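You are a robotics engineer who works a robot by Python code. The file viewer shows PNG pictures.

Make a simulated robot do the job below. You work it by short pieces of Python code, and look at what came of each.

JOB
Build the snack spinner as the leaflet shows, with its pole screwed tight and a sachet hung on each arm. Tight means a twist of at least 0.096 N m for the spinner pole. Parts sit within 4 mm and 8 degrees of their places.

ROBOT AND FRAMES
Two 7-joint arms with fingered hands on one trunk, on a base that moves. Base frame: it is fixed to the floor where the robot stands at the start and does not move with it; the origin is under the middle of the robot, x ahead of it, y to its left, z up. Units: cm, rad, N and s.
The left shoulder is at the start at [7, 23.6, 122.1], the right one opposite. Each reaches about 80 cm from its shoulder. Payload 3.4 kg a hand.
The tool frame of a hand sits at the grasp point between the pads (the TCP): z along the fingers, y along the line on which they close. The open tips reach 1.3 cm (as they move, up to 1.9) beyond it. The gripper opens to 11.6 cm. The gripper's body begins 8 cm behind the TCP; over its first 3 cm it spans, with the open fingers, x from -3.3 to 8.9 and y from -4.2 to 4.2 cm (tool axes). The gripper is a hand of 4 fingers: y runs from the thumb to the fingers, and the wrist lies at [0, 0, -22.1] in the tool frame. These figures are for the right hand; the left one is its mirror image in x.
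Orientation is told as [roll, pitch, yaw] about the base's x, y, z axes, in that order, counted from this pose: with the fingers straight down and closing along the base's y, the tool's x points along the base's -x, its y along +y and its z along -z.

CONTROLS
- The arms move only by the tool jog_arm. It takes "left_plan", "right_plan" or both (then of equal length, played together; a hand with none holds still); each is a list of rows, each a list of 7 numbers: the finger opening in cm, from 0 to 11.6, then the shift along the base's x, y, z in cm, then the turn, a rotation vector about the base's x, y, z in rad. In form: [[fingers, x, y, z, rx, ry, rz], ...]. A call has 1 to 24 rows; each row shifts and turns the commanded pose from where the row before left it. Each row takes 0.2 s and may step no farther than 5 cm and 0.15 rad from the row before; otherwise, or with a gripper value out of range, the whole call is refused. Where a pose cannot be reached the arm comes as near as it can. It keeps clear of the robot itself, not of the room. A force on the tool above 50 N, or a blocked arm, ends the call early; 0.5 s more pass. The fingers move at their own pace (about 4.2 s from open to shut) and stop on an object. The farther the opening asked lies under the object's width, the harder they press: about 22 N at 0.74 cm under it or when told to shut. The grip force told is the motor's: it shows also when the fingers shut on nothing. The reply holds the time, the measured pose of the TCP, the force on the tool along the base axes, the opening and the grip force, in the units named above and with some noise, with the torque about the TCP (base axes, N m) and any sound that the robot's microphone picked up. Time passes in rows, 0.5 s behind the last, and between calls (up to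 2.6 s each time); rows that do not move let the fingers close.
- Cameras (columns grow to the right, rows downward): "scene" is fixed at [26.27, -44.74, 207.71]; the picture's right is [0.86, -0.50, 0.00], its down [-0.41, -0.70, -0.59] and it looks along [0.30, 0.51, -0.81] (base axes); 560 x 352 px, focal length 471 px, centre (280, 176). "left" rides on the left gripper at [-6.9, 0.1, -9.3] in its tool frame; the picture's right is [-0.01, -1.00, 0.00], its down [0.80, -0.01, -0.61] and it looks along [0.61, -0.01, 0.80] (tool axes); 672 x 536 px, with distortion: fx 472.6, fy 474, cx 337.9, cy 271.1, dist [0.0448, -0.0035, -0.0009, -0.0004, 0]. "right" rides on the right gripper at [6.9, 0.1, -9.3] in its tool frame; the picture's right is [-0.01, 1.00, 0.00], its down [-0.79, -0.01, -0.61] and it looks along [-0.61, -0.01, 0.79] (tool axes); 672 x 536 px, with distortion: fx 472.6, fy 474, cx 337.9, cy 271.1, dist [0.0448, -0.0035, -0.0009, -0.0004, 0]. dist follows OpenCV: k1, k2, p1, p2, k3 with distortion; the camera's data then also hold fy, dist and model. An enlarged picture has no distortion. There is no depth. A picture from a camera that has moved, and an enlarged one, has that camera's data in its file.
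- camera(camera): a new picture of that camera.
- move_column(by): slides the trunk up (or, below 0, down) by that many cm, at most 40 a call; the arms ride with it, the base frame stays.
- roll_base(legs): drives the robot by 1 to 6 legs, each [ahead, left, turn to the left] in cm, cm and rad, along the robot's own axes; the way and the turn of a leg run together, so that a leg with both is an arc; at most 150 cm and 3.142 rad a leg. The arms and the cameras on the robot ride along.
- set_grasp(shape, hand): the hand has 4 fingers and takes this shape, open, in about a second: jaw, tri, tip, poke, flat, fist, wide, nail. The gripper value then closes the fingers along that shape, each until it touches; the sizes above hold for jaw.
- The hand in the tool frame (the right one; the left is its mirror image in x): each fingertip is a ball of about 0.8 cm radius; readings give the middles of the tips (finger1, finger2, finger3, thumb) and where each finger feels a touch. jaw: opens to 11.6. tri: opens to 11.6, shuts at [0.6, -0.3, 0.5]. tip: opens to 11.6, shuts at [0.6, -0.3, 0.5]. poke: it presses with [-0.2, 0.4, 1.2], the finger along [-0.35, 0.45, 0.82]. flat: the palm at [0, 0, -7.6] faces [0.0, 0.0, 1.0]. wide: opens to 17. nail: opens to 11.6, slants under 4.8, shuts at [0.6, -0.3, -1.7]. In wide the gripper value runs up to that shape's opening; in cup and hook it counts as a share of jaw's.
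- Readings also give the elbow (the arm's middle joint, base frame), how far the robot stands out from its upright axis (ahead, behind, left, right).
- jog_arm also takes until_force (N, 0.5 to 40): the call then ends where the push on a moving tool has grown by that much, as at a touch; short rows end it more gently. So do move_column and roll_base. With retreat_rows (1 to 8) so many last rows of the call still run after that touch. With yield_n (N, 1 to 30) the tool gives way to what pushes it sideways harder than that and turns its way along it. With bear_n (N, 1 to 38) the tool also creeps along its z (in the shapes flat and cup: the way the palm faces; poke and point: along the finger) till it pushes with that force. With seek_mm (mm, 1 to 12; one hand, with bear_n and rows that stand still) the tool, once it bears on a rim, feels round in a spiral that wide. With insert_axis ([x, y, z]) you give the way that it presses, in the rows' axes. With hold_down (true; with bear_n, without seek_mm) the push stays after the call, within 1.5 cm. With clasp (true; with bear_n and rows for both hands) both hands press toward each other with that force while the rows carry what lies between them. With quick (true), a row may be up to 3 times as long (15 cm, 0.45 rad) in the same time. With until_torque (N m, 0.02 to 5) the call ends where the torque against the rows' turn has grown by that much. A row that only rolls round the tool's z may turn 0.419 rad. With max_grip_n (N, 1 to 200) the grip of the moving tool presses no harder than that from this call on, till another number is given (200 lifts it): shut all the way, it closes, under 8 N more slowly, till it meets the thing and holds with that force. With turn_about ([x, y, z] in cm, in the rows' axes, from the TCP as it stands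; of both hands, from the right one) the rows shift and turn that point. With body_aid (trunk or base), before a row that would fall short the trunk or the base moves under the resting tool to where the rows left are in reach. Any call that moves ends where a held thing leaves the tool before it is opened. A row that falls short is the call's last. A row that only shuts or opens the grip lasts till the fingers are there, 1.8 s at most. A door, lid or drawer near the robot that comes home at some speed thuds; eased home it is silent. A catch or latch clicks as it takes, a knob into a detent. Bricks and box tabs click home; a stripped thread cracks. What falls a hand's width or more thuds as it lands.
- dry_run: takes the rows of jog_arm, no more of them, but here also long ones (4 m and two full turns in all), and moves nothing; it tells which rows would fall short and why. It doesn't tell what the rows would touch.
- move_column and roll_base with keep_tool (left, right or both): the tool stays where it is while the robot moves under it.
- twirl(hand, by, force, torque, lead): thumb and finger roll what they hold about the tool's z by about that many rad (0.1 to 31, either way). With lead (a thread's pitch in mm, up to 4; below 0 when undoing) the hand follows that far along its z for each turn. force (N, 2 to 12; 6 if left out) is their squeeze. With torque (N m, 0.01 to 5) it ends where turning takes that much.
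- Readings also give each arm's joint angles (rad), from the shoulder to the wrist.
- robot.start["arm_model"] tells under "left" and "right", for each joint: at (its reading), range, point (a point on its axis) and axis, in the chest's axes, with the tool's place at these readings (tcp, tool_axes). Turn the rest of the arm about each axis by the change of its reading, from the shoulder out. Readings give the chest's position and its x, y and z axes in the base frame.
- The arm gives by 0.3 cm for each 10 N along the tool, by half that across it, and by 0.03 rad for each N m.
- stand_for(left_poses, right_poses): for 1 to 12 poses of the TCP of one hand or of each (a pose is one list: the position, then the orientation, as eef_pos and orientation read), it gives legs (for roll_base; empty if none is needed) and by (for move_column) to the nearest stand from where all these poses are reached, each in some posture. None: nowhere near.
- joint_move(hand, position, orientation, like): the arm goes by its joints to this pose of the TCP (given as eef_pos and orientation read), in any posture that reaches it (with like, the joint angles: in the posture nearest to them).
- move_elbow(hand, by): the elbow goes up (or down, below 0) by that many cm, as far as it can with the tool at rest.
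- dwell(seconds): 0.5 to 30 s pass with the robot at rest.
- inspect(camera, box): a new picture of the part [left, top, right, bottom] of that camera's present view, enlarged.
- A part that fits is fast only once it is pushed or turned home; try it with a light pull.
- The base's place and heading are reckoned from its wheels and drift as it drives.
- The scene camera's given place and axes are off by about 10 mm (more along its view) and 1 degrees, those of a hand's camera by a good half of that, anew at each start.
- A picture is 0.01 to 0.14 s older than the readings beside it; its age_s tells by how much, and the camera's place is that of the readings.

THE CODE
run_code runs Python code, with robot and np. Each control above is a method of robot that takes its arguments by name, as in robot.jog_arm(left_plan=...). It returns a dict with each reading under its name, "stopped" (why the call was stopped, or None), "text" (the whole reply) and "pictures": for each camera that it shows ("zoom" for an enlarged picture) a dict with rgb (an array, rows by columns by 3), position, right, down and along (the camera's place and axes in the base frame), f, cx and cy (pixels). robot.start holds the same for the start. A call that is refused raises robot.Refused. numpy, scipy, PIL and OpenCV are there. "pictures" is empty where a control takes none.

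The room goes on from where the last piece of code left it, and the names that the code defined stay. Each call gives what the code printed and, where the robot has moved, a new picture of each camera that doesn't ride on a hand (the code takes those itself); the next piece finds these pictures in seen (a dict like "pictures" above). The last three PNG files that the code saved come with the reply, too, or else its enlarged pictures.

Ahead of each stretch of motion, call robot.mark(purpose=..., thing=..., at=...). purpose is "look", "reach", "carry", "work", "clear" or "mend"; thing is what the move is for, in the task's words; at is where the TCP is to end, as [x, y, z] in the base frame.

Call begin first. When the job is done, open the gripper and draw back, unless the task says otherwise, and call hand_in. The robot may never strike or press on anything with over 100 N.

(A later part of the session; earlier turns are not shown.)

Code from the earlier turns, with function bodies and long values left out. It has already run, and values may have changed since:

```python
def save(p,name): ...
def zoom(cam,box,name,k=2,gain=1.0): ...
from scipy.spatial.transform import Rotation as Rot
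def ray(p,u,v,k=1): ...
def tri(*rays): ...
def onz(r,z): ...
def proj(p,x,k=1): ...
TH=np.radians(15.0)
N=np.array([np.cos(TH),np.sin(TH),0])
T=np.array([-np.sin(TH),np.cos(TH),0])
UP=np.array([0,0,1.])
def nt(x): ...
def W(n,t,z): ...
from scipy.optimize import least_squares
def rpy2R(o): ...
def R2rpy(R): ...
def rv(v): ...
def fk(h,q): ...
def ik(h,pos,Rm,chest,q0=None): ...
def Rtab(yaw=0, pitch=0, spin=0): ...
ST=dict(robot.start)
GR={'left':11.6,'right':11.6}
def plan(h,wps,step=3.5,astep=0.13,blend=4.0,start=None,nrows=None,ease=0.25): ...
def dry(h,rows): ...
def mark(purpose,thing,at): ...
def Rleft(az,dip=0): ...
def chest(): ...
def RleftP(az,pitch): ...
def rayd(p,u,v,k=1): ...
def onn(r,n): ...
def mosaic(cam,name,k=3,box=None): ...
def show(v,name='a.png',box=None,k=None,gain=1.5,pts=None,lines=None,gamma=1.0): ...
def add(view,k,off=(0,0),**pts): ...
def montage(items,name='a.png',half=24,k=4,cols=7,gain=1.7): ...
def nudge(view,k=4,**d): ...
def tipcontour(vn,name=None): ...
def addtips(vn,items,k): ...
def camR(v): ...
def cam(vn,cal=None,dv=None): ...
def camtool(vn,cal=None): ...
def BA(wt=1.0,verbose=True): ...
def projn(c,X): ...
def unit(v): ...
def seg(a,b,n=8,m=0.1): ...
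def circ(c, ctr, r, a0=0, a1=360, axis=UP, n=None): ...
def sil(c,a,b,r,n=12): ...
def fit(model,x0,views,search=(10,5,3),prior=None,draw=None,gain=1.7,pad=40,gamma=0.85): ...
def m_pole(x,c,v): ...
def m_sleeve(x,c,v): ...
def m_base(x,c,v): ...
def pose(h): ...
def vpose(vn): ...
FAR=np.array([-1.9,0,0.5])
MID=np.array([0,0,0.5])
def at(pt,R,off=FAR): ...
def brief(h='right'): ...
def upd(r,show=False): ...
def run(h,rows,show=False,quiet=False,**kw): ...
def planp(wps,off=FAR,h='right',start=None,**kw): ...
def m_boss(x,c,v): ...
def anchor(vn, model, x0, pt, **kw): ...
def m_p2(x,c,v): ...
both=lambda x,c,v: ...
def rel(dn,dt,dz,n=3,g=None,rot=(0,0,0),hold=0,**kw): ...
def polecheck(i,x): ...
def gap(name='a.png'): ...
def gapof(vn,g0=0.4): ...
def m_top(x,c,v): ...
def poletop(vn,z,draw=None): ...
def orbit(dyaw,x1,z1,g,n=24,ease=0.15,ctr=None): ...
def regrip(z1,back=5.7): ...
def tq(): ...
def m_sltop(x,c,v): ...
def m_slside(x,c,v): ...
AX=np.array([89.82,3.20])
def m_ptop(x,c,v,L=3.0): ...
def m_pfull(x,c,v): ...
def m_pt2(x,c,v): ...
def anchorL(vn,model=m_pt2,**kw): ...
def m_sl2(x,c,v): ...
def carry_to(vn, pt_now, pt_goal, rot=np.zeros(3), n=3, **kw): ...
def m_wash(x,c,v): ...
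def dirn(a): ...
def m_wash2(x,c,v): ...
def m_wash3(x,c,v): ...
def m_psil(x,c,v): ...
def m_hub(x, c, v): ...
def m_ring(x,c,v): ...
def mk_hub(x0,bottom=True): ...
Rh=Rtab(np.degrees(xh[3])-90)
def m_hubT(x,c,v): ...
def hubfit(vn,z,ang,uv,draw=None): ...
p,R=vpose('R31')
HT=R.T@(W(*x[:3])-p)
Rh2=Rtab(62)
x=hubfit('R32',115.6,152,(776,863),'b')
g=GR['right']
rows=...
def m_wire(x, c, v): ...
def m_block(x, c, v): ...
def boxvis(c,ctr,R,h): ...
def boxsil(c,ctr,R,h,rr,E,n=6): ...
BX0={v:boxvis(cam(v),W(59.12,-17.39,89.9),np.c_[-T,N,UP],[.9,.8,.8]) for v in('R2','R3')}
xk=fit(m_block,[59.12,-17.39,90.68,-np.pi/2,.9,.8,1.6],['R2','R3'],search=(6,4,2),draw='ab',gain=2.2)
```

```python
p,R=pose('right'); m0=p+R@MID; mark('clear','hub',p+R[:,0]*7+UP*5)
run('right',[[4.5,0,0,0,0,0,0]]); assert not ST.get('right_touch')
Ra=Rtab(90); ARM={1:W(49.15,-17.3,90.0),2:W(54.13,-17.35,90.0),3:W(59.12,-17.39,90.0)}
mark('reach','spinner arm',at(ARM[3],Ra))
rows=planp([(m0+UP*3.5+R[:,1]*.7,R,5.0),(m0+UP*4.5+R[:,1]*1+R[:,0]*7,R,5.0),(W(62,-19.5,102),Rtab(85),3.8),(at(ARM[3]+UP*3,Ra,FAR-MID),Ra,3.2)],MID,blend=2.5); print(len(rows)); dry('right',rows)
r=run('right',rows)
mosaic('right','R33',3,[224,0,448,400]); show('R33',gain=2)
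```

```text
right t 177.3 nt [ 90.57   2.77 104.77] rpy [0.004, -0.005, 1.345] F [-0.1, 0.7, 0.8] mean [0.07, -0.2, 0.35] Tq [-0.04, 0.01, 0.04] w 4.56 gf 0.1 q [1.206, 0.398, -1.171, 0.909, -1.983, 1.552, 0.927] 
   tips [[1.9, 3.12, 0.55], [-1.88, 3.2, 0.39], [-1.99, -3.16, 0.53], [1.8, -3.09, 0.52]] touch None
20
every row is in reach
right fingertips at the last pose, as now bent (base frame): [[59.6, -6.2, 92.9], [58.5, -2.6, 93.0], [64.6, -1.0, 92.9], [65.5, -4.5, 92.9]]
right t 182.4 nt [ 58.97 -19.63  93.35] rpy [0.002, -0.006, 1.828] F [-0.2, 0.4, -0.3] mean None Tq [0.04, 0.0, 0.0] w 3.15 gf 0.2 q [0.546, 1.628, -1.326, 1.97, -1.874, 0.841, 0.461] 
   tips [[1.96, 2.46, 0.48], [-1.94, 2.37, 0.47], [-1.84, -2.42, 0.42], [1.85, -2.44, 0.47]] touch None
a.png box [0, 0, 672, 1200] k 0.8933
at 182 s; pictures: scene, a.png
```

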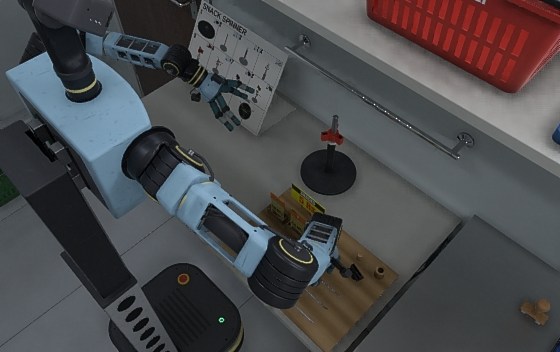

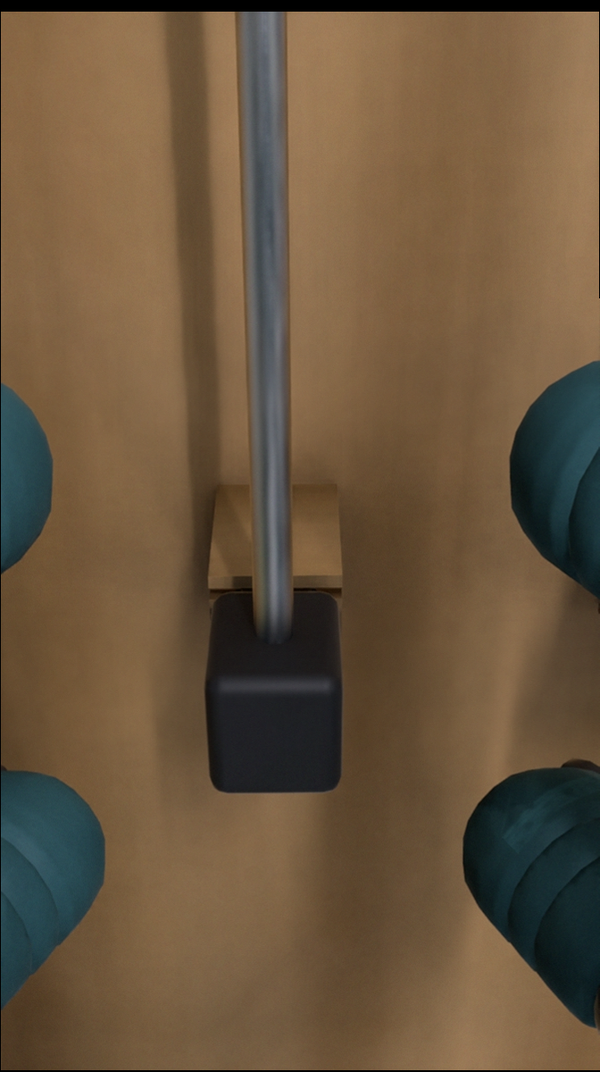

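```python
def armR(az,pitch,roll=0):
    u=dirn(az); w=np.cross(UP,u); return rv(u*roll)@rv(w*pitch)@np.c_[u,w,UP]
def mk_arm(x0,views,wire=(1.3,7.5)):
    E={v:boxvis(cam(v),W(*x0[:3]),armR(x0[3],x0[4]),x0[5:8]) for v in views}
    def m(x,c,v):
        R=armR(x[3],x[4]); o=W(*x[:3]); L=[] if v=='R4' else boxsil(c,o,R,x[5:8],.15,E[v])
        return L+sil(c,o+R@[wire[0],0,x[8]],o+R@[wire[1],0,x[8]],x[9],14)
    return m
x0=[59.12,-17.39,90.0,-np.pi/2,.04,.8,.7,.7,0,.2]; vs=['R33','R2','R3','R4']
xa=fit(mk_arm(x0,vs[1:]),x0,vs[1:],search=(4,3,2),draw='bc',gain=2.2)
xa2=fit(mk_arm(xa,vs[:1]),xa,vs[:1],search=(16,8,3),draw='a',gain=2.2,prior=[1,1,.03,1,.01,.03,.03,.03,.01,.01])
```

```text
fit [ 59.128 -17.408  90.017  -1.575   0.043   0.734   0.76    0.785  -0.104   0.123] med 0.13 sd [0.009 0.012 0.025 0.002 0.006 0.008 0.008 0.022 0.033 0.004]
b.png box [1303, 321, 1720, 516] k 2.1583
c.png box [1107, 230, 1400, 579] k 2.2923
fit [ 59.208 -17.372  90.016  -1.579   0.044   0.722   0.832   0.734  -0.104   0.071] med 0.18 sd [0.007 0.023 0.03  0.001 0.01  0.021 0.007 0.032 0.01  0.003]
a.png box [189, 0, 451, 927] k 0.863
at 182 s; pictures: b.png, c.png, a.png
```

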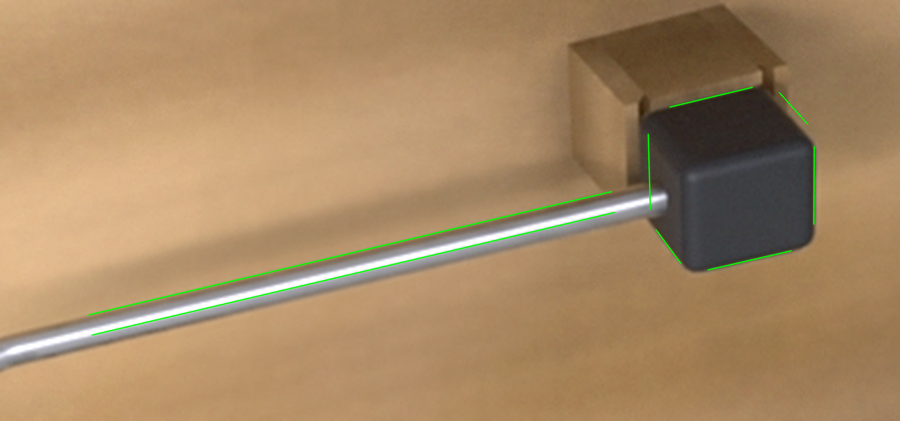

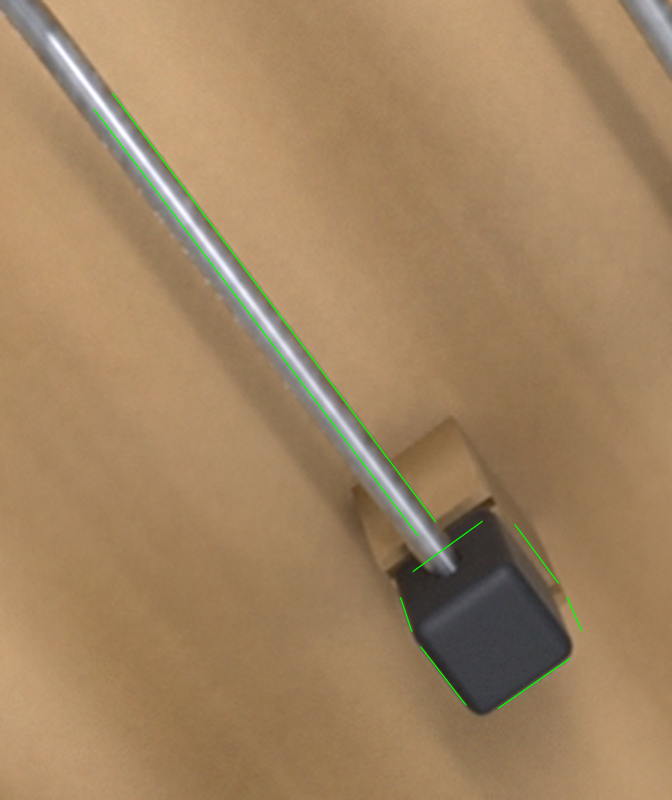

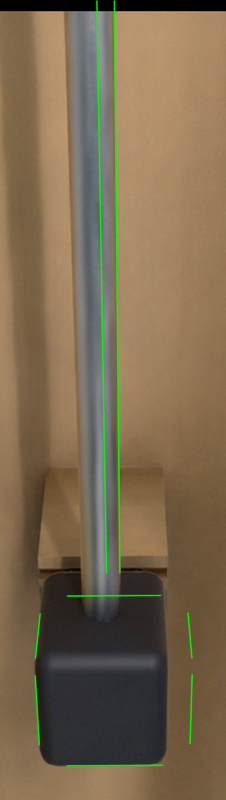

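```python
c=cam('R33');k=.8933
for z in(90.6,90.75):
    print([nt(onz(ray(c,*uv,k),zz)).round(2) for uv,zz in(((205,692),z-.15),((342,692),z-.15),((273.5,686),z-.04),((275,793),z))])
def ont(r,t):
    o,d=r; return o+d*(t-o@T)/(d@T)
for t in(-18.2,-18.3): print(nt(ont(ray(c,274,591,k),t)),nt(ont(ray(c,273,632,k),t)))
print(nt(onz(ray(c,235,15,k),89.8)),nt(onz(ray(c,288,15,k),89.8)))
print('holder',nt(onz(ray(c,216,486,k),86.7)),nt(onz(ray(c,339,486,k),86.7)))
show('R33','a.png',[190,500,430,920],gain=2.5,gamma=.7)
```

```text
[array([ 60.05, -17.86,  90.45]), array([ 58.63, -17.83,  90.45]), array([ 59.33, -18.  ,  90.56]), array([ 59.35, -16.6 ,  90.6 ])]
[array([ 60.03, -17.96,  90.6 ]), array([ 58.64, -17.94,  90.6 ]), array([ 59.33, -18.11,  90.71]), array([ 59.35, -16.73,  90.75])]
[ 59.343 -18.2    89.043] [ 59.343 -18.2    89.865]
[ 59.338 -18.3    89.207] [ 59.339 -18.3    90.018]
[ 59.49  -23.911  89.8  ] [ 59.076 -23.906  89.8  ]
holder [ 60.092 -18.303  86.7  ] [ 58.56  -18.281  86.7  ]
a.png box [190, 500, 430, 920] k 2.5524
at 182 s; pictures: a.png
```

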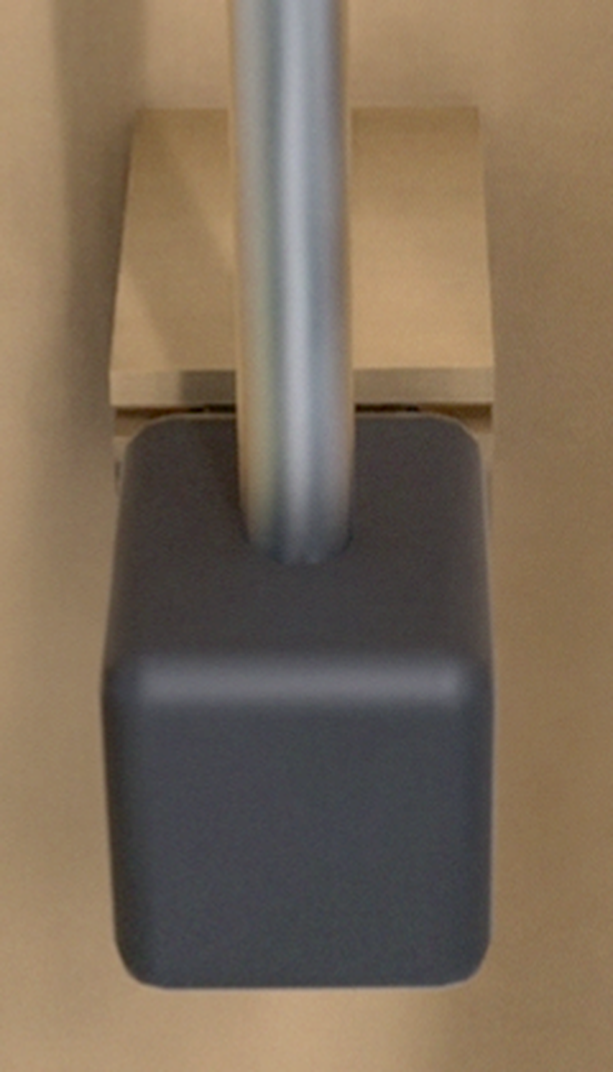

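```python
Ra=Rtab(89.5)
r=run('right',planp([(W(59.32,-17.42,89.97),Ra,2.8)],FAR,step=1.1))
mosaic('right','R34',3,[224,0,448,400])
BH=np.array([.75,.7,.8])
def armlines(x,c,peg=False,wire=(1.0,7.5)):
    R=armR(x[3],x[4],x[5] if len(x)>5 else 0); o=W(*x[:3])
    L=boxsil(c,o,R,BH,.15,boxvis(c,o,R,BH))+sil(c,o+R@[wire[0],0,0],o+R@[wire[1],0,0],.21,14)
    return L
def overlay(vn,L,name='a.png',box=None,**kw):
    c=cam(vn); show(vn,name,box,lines=[projn(c,l) for l in L],**kw)
overlay('R34',armlines([59.34,-17.42,89.95,np.radians(-90.5),.04],cam('R34')),gain=2.2,gamma=.8)
p,R=vpose('R34'); print(nt(p+R@FAR))
```

```text
right t 183.5 nt [ 59.17 -19.38  90.66] rpy [-0.004, 0.0, 1.827] F [-0.2, -0.3, -1.0] mean None Tq [0.01, 0.01, -0.02] w 2.81 gf 0.2 q [0.518, 1.552, -1.346, 1.902, -1.937, 0.805, 0.494] 
   tips [[1.86, 2.18, 0.45], [-1.91, 2.15, 0.43], [-1.88, -2.17, 0.49], [1.74, -2.15, 0.48]] touch None
a.png box [0, 0, 672, 1200] k 0.8933
[ 59.156 -17.343  90.096]
at 184 s; pictures: scene, a.png
```

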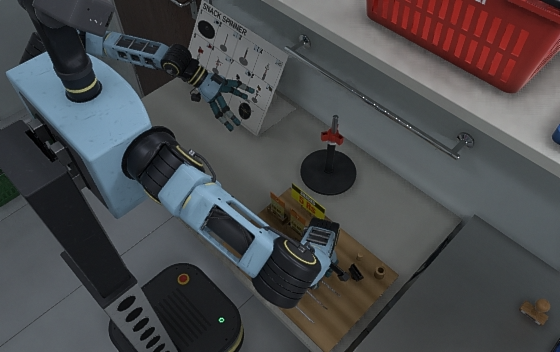

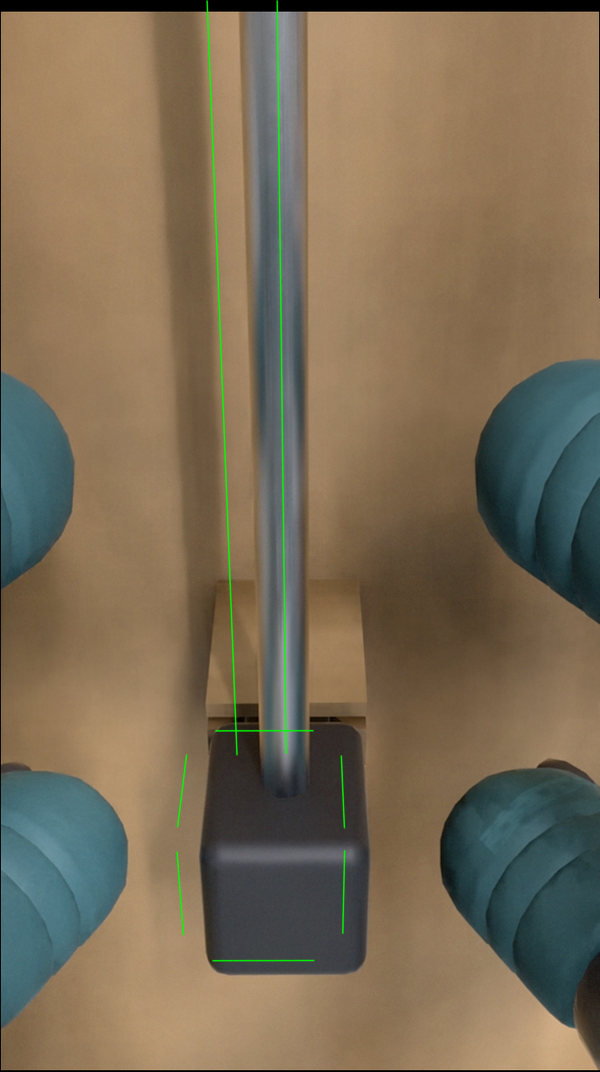

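```python
r=run('right',[[0.65,0,0,0,0,0,0]]*2,max_grip_n=15)
mosaic('right','R35',3,[224,0,448,400]); show('R35',gain=2)
mark('carry','spinner arm',W(*AX,106.8)+dirn(np.radians(149.4))*4.4)
p,R=pose('right'); r=run('right',plan('right',[(p+UP*3.5,R)],step=1.2),until_force=5)
mosaic('right','R36',3,[224,0,448,400]); show('R36','b.png',gain=2)
```

```text
right t 185.2 nt [ 59.16 -19.41  90.7 ] rpy [-0.003, 0.006, 1.828] F [-0.3, -0.6, 0.7] mean [-0.07, -0.29, 0.2] Tq [-0.23, -0.06, -0.04] w 1.15 gf 14.9 q [0.518, 1.552, -1.346, 1.906, -1.948, 0.81, 0.506] 
   tips [[1.89, 0.21, -0.06], [-1.88, 1.2, 0.36], [-1.86, -1.29, 0.37], [1.8, -0.58, 0.06]] touch [[1.76, -0.08, 0.23], [-1.97, 0.71, 0.44], [-1.91, -0.67, 0.38], None]
a.png box [0, 0, 672, 1200] k 0.8933
right t 187.0 nt [ 59.1  -19.19  94.11] rpy [-0.003, 0.003, 1.831] F [0.0, -0.4, -0.7] mean None Tq [-0.02, -0.02, -0.01] w 1.15 gf 15.0 q [0.543, 1.641, -1.309, 1.998, -1.888, 0.855, 0.483] 
   tips [[1.89, 0.21, -0.06], [-1.88, 1.2, 0.36], [-1.88, -1.25, 0.4], [1.76, -0.76, 0.09]] touch [None, [-1.84, 0.64, 0.38], [-1.9, -0.74, 0.38], None]
b.png box [0, 0, 672, 1200] k 0.8933
at 187 s; pictures: scene, a.png, b.png
```

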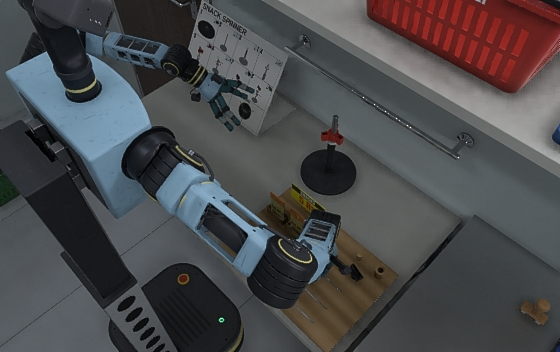

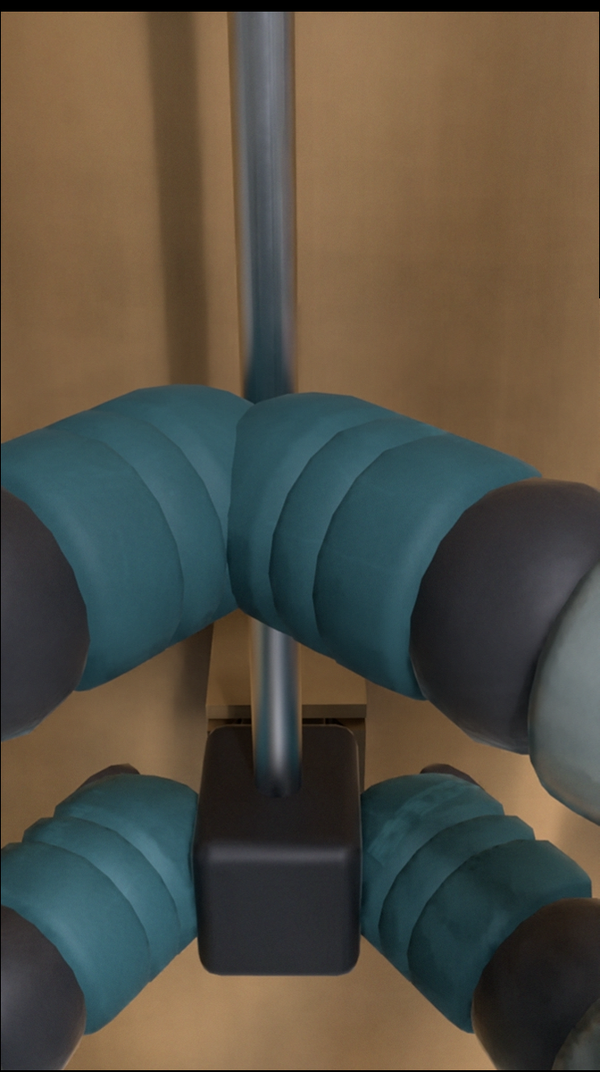

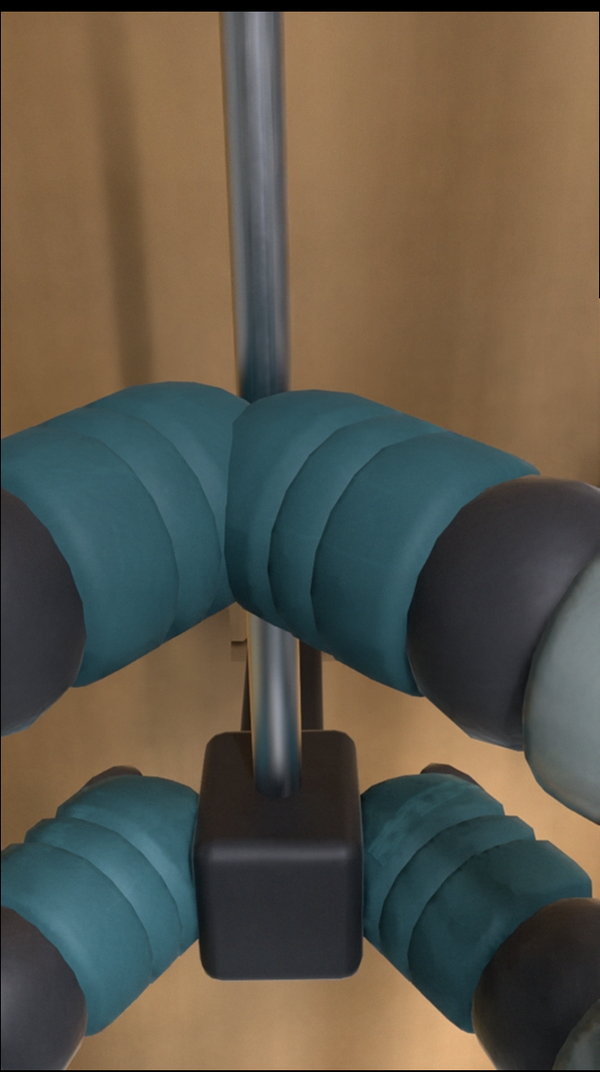

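```python
A1=np.radians(149.4); Rq=Rtab(149.4-180+1.5); SK=W(*AX,0)+dirn(A1)*2.5
p,R=pose('right'); f0=p+R@FAR
rows=planp([(f0+UP*9,Rtab(75)),(SK+dirn(np.radians(200))*7+UP*110,Rtab(-15)),(SK+UP*109.7,Rq)],FAR,blend=5,astep=.135); print(len(rows)); dry('right',rows)
r=run('right',rows)
mosaic('right','R37',3,[150,0,520,450]); show('R37',gain=1.8)
mosaic('left','L37',5,[200,150,420,350]); show('L37','b.png',gain=1.6)
```

```text
22
every row is in reach
right fingertips at the last pose, as now bent (base frame): [[79.9, 28.1, 110.2], [83.8, 28.1, 109.7], [83.2, 25.8, 109.7], [79.8, 27.2, 110.0]]
right t 192.5 nt [ 86.17   5.3  110.08] rpy [-0.001, 0.003, -0.245] F [0.3, 0.6, -0.9] mean None Tq [-0.02, 0.0, 0.0] w 1.16 gf 15.4 q [1.169, 0.515, -1.08, 1.302, -1.986, 1.737, 2.735] 
   tips [[1.89, 0.21, -0.06], [-1.88, 1.2, 0.36], [-1.88, -1.25, 0.4], [1.79, -0.61, 0.08]] touch [None, [-1.87, 0.74, 0.36], [-1.83, -0.76, 0.37], None]
a.png box [0, 0, 1110, 1350] k 0.7941
b.png box [0, 0, 1100, 1000] k 1.072
at 192 s; pictures: scene, a.png, b.png
```

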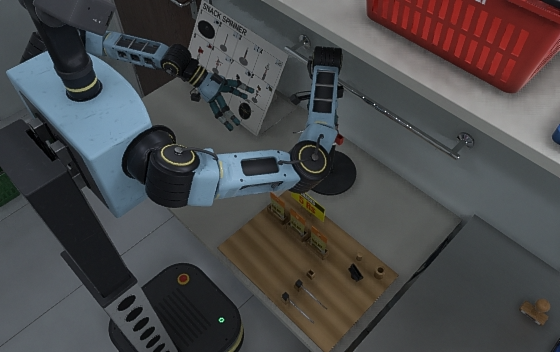

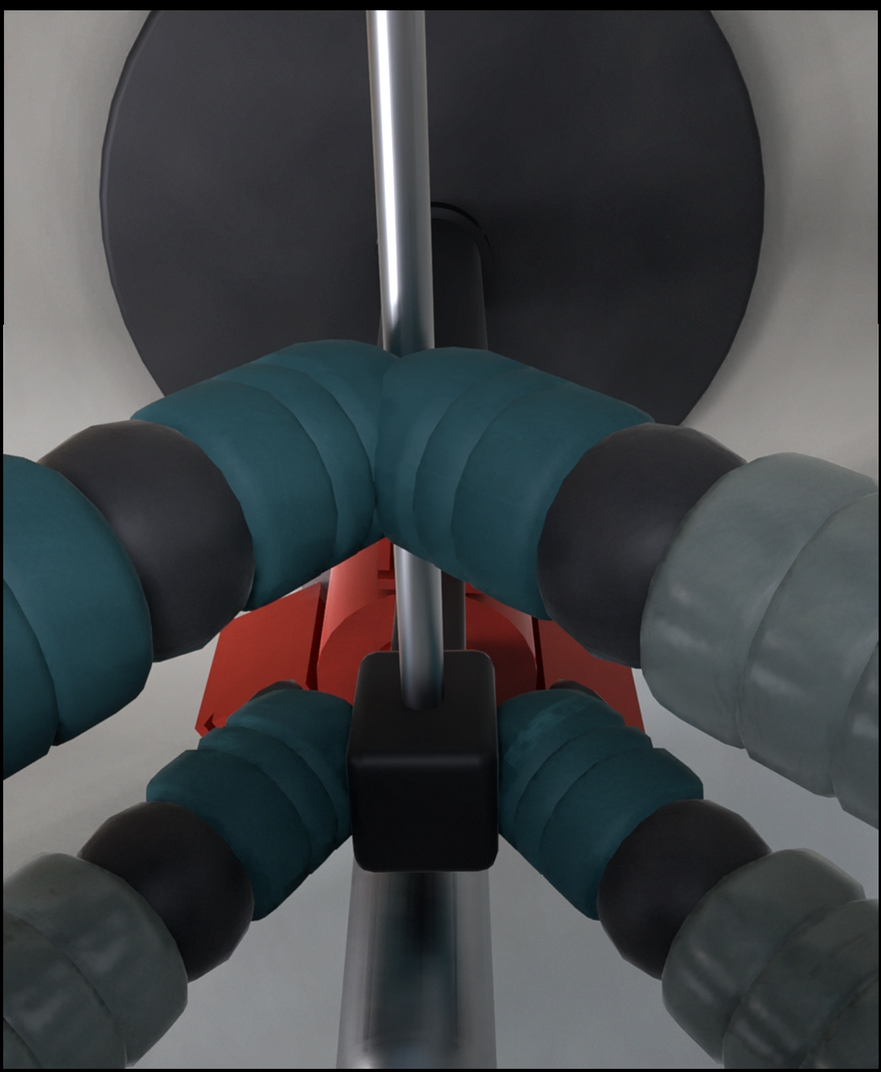

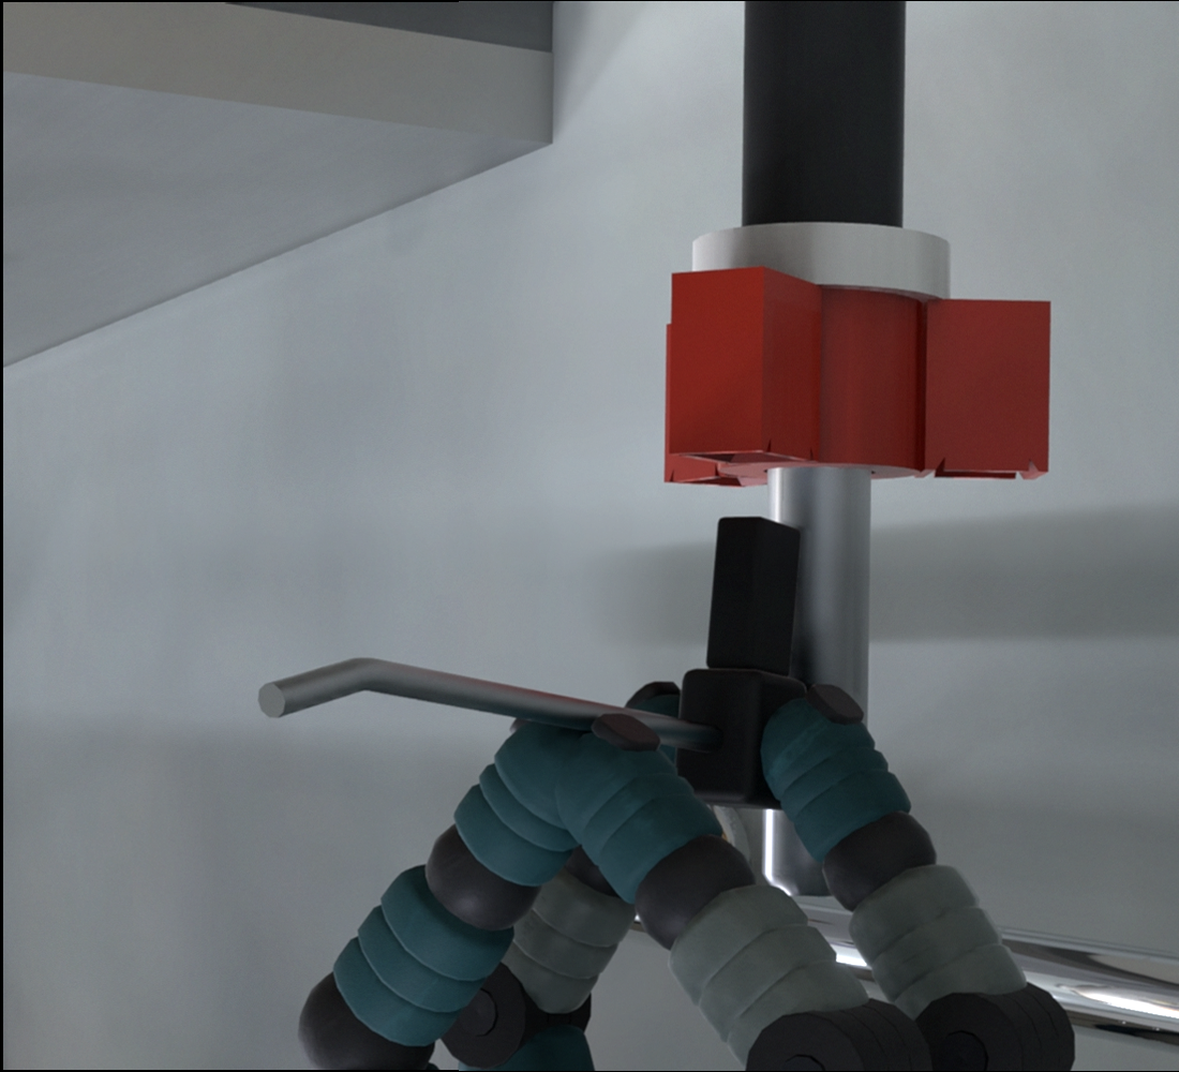

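```python
def m_hubL(x,c,v):
    # n,t,ztop,ang,(tilt n,t)
    top=W(*x[:3]); ax=unit(W(x[4],x[5],1)) if len(x)>4 else UP; Rt=rv(np.cross(UP,ax)); L=[]
    for k in range(3):
        u=Rt@dirn(x[3]+k*2*np.pi/3); w=np.cross(ax,u); ob=top-ax*2.6
        u0=dirn(HA0+k*2*np.pi/3); w0=np.cross(UP,u0); d=unit(c['position']-W(*AX,105)); sg=np.sign(d@w0)
        if d@u0<-0.6: continue
        for s in(1,-1):
            if d@u0>0.1 or s==sg: L.append(seg(ob+u*3.446+s*w*.746,top+u*3.446+s*w*.746,8,.15))
        L.append(seg(ob+u*2.1+sg*w*.746,ob+u*3.446+sg*w*.746,6,.15))
        if d@u0>0.3: L+=[seg(o+u*3.446+w*.746,o+u*3.446-w*.746,6,.15) for o in(ob,top)]
    return L
def m_col(x,c,v):
    e=unit(np.cross(UP,W(*AX,0)-c['position'])); o=W(*AX,x[1])+e*x[0]
    return sil(c,o+UP*PZ[0],o+UP*PZ[1],.79,10)+[circ(c,o+UP*101.88,2.0,-50,50)]
HA0=A1; PZ=(105.5,106.1)
anchorL('L37',m_col,draw='c')
xh=fit(m_hubL,[*AX,105.38,A1,0,0],['L37'],search=(10,5,3),prior=[.05,.05,1,1,.01,.01]); print(np.degrees(xh[3]))
def m_rp(x,c,v): 
    return sil(c,W(x[0],x[1],109),W(x[0],x[1],111),.798,12)+[circ(c,W(x[0],x[1],105.38),1.558,a,a+35) for a in(50,-85)]
xq=fit(m_rp,AX,['R37'],search=(24,10,3))
def boxall(c,ctr,R,h):
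    d=R.T@(c['position']-ctr); E=[]
    for i in range(3):
        j,k=(i+1)%3,(i+2)%3
        for sj in(1,-1):
            for sk in(1,-1):
                if (sj*d[j]>h[j]) or (sk*d[k]>h[k]): E.append((i,j,k,sj,sk))
    return E
def mk_arm2(x0,views):
    def parts(x):
        R=armR(*x[3:6]); o=W(*x[:3]); ph=np.array([x[6],x[7],x[8]/2]); return R,o,ph,o-R[:,2]*(.8+x[8]/2)
    R,o,ph,pc=parts(np.array(x0))
    E={v:(boxvis(cam(v),o,R,BH),[e for e in boxvis(cam(v),pc,R,ph) if e[0]==2 or (v[0]=='L' and ((e[1]==2 and e[3]<0) or (e[2]==2 and e[4]<0)))]) for v in views}
    def m(x,c,v):
        R,o,ph,pc=parts(x)
        L=boxsil(c,o,R,BH,.15,E[v][0])
        if v[0]=='R': return L+boxsil(c,o-R[:,2]*1.45,R,np.r_[ph[:2],.7],.08,E[v][1])+sil(c,o+R@[4.9,0,0],o+R@[6.5,0,0],.21,12)+sil(c,o+R@[1.2,0,0],o+R@[2.2,0,0],.21,5)
        return L+boxsil(c,pc,R,ph,.08,E[v][1],10)+sil(c,o+R@[4.5,0,0],o+R@[8,0,0],.21,14)
    return m,parts
anchor('R37',m_rp,AX,W(*AX,108),search=(24,10,3))
x0=[*nt(SK)[:2],109.65,A1,.08,0,.6,.4,2.2]
m,parts=mk_arm2(x0,['R37','L37']); xa=fit(m,x0,['R37','L37'],search=(16,10,5,3)); print(np.degrees(xa[3:6]))
overlay('L37',m(xa,cam('L37'),'L37')+m_hubL(xh,cam('L37'),'L'),'a.png',[200,180,1050,850]); overlay('R37',m(xa,cam('R37'),'R37')+m_rp(AX,cam('R37'),'R'),'b.png',[300,0,800,1350],gain=2)
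```

```text
fit [ 0.137 -0.11 ] med 0.34 sd [0.006 0.006]
c.png box [632, 167, 904, 525] k 2.2346
fit [ 89.771   3.204 105.372   2.551   0.     -0.   ] med 0.23 sd [0.038 0.05  0.015 0.004 0.002 0.008]
146.18416617136245
fit [89.668  3.25 ] med 0.16 sd [0.021 0.013]
fit [89.668  3.25 ] med 0.16 sd [0.021 0.013]
fit [ 87.779   4.47  109.619   2.631   0.074  -0.038   0.635   0.355   2.295] med 0.3 sd [0.009 0.007 0.006 0.001 0.002 0.003 0.013 0.006 0.02 ]
[150.766   4.254  -2.204]
a.png box [200, 180, 1050, 850] k 1.5812
b.png box [300, 0, 800, 1350] k 0.7941
at 192 s; pictures: c.png, a.png, b.png
```

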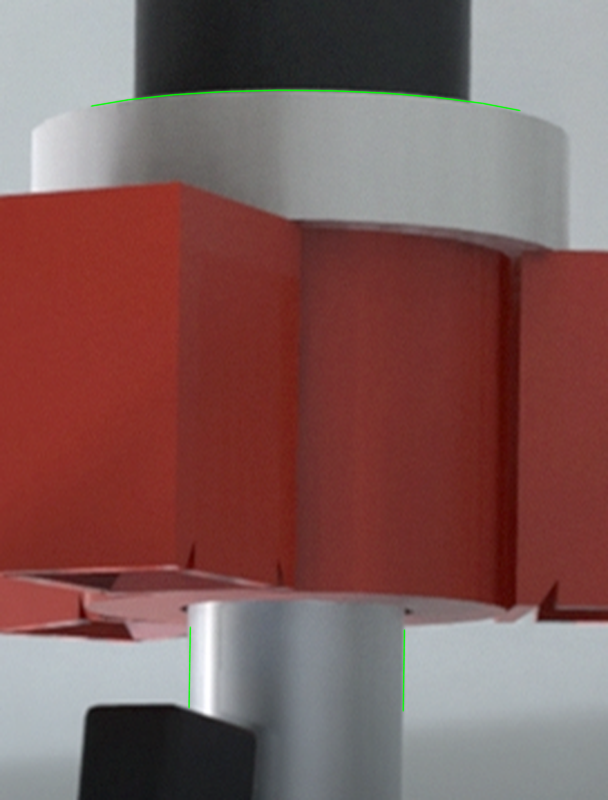

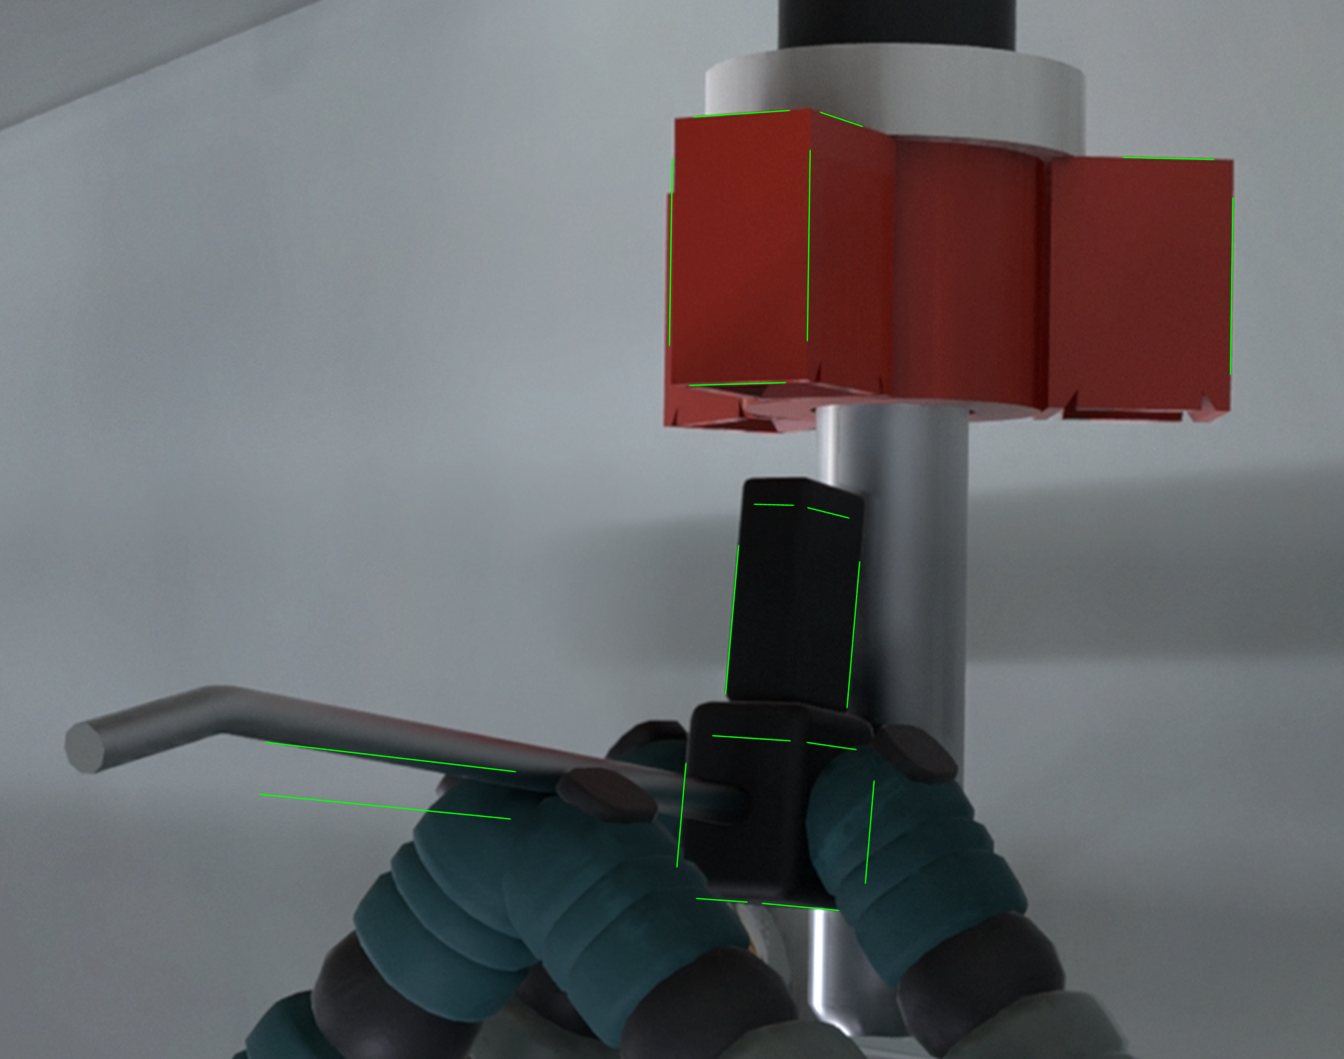

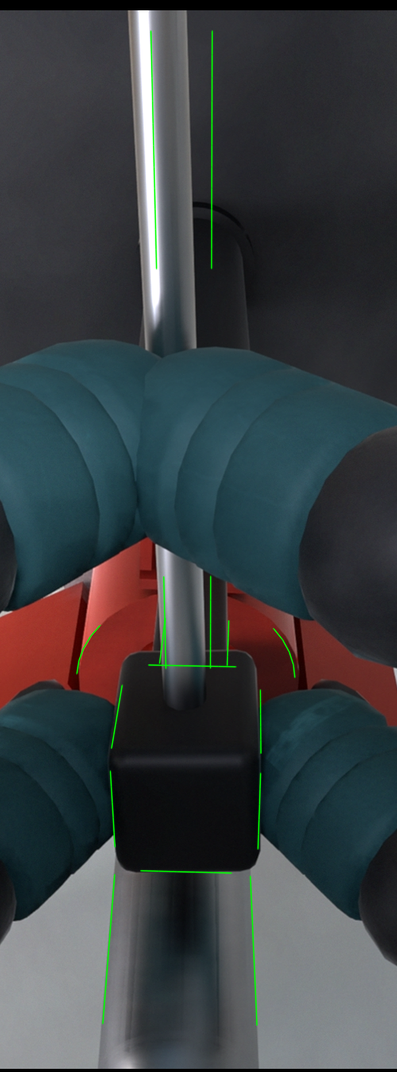

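```python
def ptfit(fun,x0,prior):
    x0=np.array(x0,float)
    def f(x):
        r=[]
        for vn,P,uv in fun(x):
            q=projn(cam(vn),P)
            if len(q)==1: r+=list(q[0]-uv)
            else: d=unit(q[1]-q[0]); r.append(d[0]*(uv-q[0])[1]-d[1]*(uv-q[0])[0])
        return np.r_[r,(x-x0)/np.array(prior)]
    s=least_squares(f,x0,loss='soft_l1',f_scale=2); print('ptfit',s.x.round(3),'res',s.fun[:-len(x0)].round(1)); return s.x
Lp=lambda u,v: np.array([u,v])/1.5812+[200,180]; Rp=lambda u,v: np.array([u,v])/.7941
def fun(x):
    R=armR(*x[3:6]); o=W(*x[:3]); P=lambda *a: o+R@np.array(a); px,py,pb,sb,st,ht,bh,bl=x[6:14]
    wl=np.array([P(1,0,0),P(6,0,0)])
    return [('L37',P(bl,0,0),Lp(733,804)),('L37',P(sb,0,0),Lp(222,710)),('L37',P(st,0,ht),Lp(84,748)),
     ('L37',P(px,py,-pb),Lp(742,478)),('L37',P(px,-py,-pb),Lp(806,477)),('L37',P(-px,-py,-pb),Lp(867,494)),
     ('L37',np.array([P(px,py,-pb),P(px,py,0)]),Lp(724,697)),('L37',np.array([P(-px,-py,-pb),P(-px,-py,0)]),Lp(850,710)),
     ('L37',np.array([P(bl-.1,1,-bh),P(bl-.1,-1,-bh)]),Lp(750,702)),
     ('R37',wl,Rp(396.5,15)),('R37',wl,Rp(419,600)),('R37',P(-bl+.04,0,bh-.04),Rp(425,870)),('R37',P(bl-.04,0,-bh+.04),Rp(428,650)),('R37',P(bl-.04,0,bh-.04),Rp(424,761)),
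     ('R37',np.array([P(px,0,-pb),P(px,0,0)]),Rp(429,640))]
xa=ptfit(fun,[87.7,4.5,109.5,A1,.1,0,.6,.4,3.1,8.5,10.03,.6,.9,.75],[5]*6+[.1,.1,1,1,.03,1,.3,.1]); print(np.degrees(xa[3:6]))
R=armR(*xa[3:6]); print('peg bottom',nt(W(*xa[:3])-R[:,2]*xa[8]),'socket',nt(W(*xh[:3])+dirn(xh[3])*2.5))
```

```text
ptfit [ 87.767   4.469 109.473   2.655   0.11   -0.019   0.568   0.377   3.221   8.276   9.827   0.47    0.994   0.706] res [ 2.1 -1.3 -0.1  0.3 -1.3 -0.1 -0.1 -0.8  0.3 -0.2 -0.3  1.2 -1.6 -1.7  0.4 -0.5 -1.9  1.2  0.8 -0.4  1.  -3.6 -0.5  0.1]
[152.139   6.29   -1.081]
peg bottom [ 88.108   4.357 106.273] socket [ 87.694   4.595 105.372]
at 192 s; pictures: none, as the robot has not moved
```

```python
AD=dict(px=.6,py=.4,pb=3.22,sb=8.3,st=9.85,ht=.47); BH=np.array([.7,.7,1.0])
pb=W(*xa[:3])-R[:,2]*xa[8]; goal=W(*xh[:3])+dirn(xh[3])*2.5+UP*.35
rot=Rot.from_matrix(armR(xh[3],0)@R.T).as_rotvec()
r=carry_to('R37',pb,goal,rot,n=4)
mosaic('right','R38',3,[224,0,448,450]); mosaic('left','L38',5,[200,150,420,350])
PZ=(107,109); anchorL('L38',m_col); anchor('R38',m_rp,AX,W(*AX,108),search=(24,10,3))
def mk_arm3(x0,views,lw=(4.5,8)):
    ph=np.array([AD['px'],AD['py'],(AD['pb']-1)/2])
    def parts(x):
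        R=armR(*x[3:6]); o=W(*x[:3]); return R,o,o-R[:,2]*(1+ph[2])
    R,o,pc=parts(np.array(x0))
    E={v:(boxvis(cam(v),o,R,BH),[e for e in boxvis(cam(v),pc,R,ph) if e[0]==2 or (v[0]=='L' and ((e[1]==2 and e[3]<0) or (e[2]==2 and e[4]<0)))]) for v in views}
    def m(x,c,v):
        R,o,pc=parts(x); L=boxsil(c,o,R,BH,.15,E[v][0])
        if v[0]=='R': return L+boxsil(c,o-R[:,2]*1.65,R,np.r_[ph[:2],.6],.08,E[v][1])+sil(c,o+R@[4.9,0,0],o+R@[6.5,0,0],.21,12)+sil(c,o+R@[1.2,0,0],o+R@[2.2,0,0],.21,5)
        return L+boxsil(c,pc,R,ph,.08,E[v][1],10)+sil(c,o+R@[lw[0],0,0],o+R@[lw[1],0,0],.21,14)
    return m
def transfer(x,v0,v1):
    p0,R0=vpose(v0);p1,R1=vpose(v1); D=R1@R0.T; o=p1+D@(W(*x[:3])-p0); Rn=D@armR(*x[3:6])
    e=Rot.from_matrix(rv(UP*-TH)@Rn).as_euler('ZYX'); return np.r_[nt(o),e[0]%(2*np.pi),e[1],e[2]]
x0=transfer(xa,'R37','R38'); print(x0)
m=mk_arm3(x0,['R38','L38']); xa=fit(m,x0,['R38','L38'],search=(8,5,3)); print(np.degrees(xa[3:6]))
xh=fit(m_hubL,xh,['L38'],search=(8,5,3),prior=[.05,.05,1,1,.01,.01]); print(np.degrees(xh[3]))
R=armR(*xa[3:6]); print('peg bottom',nt(W(*xa[:3])-R[:,2]*AD['pb']),'socket',nt(W(*xh[:3])+dirn(xh[3])*2.5))
overlay('L38',m(xa,cam('L38'),'L38')+m_hubL(xh,cam('L38'),'L'),'a.png',[200,180,1050,850]); overlay('R38',m(xa,cam('R38'),'R38')+m_rp(AX,cam('R38'),'R'),'b.png',gain=2)
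```

```text
right t 193.7 nt [ 86.14   5.54 109.86] rpy [-0.019, 0.11, -0.349] F [-0.1, -0.3, -0.5] mean None Tq [0.01, 0.01, 0.03] w 1.16 gf 14.7 q [1.185, 0.452, -1.058, 1.148, -1.932, 1.775, 2.761] 
   tips [[1.89, 0.21, -0.06], [-1.88, 1.2, 0.36], [-1.88, -1.25, 0.4], [1.86, -0.63, 0.13]] touch [None, [-1.92, 0.75, 0.42], [-1.78, -0.66, 0.41], None]
fit [ 0.132 -0.111] med 0.18 sd [0.006 0.006]
fit [89.769  3.272] med 0.09 sd [0.012 0.009]
[ 87.68    4.577 108.885   2.547  -0.001  -0.001]
fit [ 87.682   4.584 108.92    2.547   0.     -0.002] med 0.4 sd [0.004 0.004 0.004 0.001 0.001 0.003]
[145.934   0.005  -0.143]
fit [ 89.762   3.221 105.37    2.552   0.     -0.004] med 0.3 sd [0.036 0.049 0.019 0.004 0.002 0.009]
146.22063811005202
peg bottom [ 87.687   4.591 105.7  ] socket [ 87.684   4.611 105.37 ]
a.png box [200, 180, 1050, 850] k 1.5812
b.png box [0, 0, 672, 1350] k 0.7941
at 194 s; pictures: scene, a.png, b.png
```

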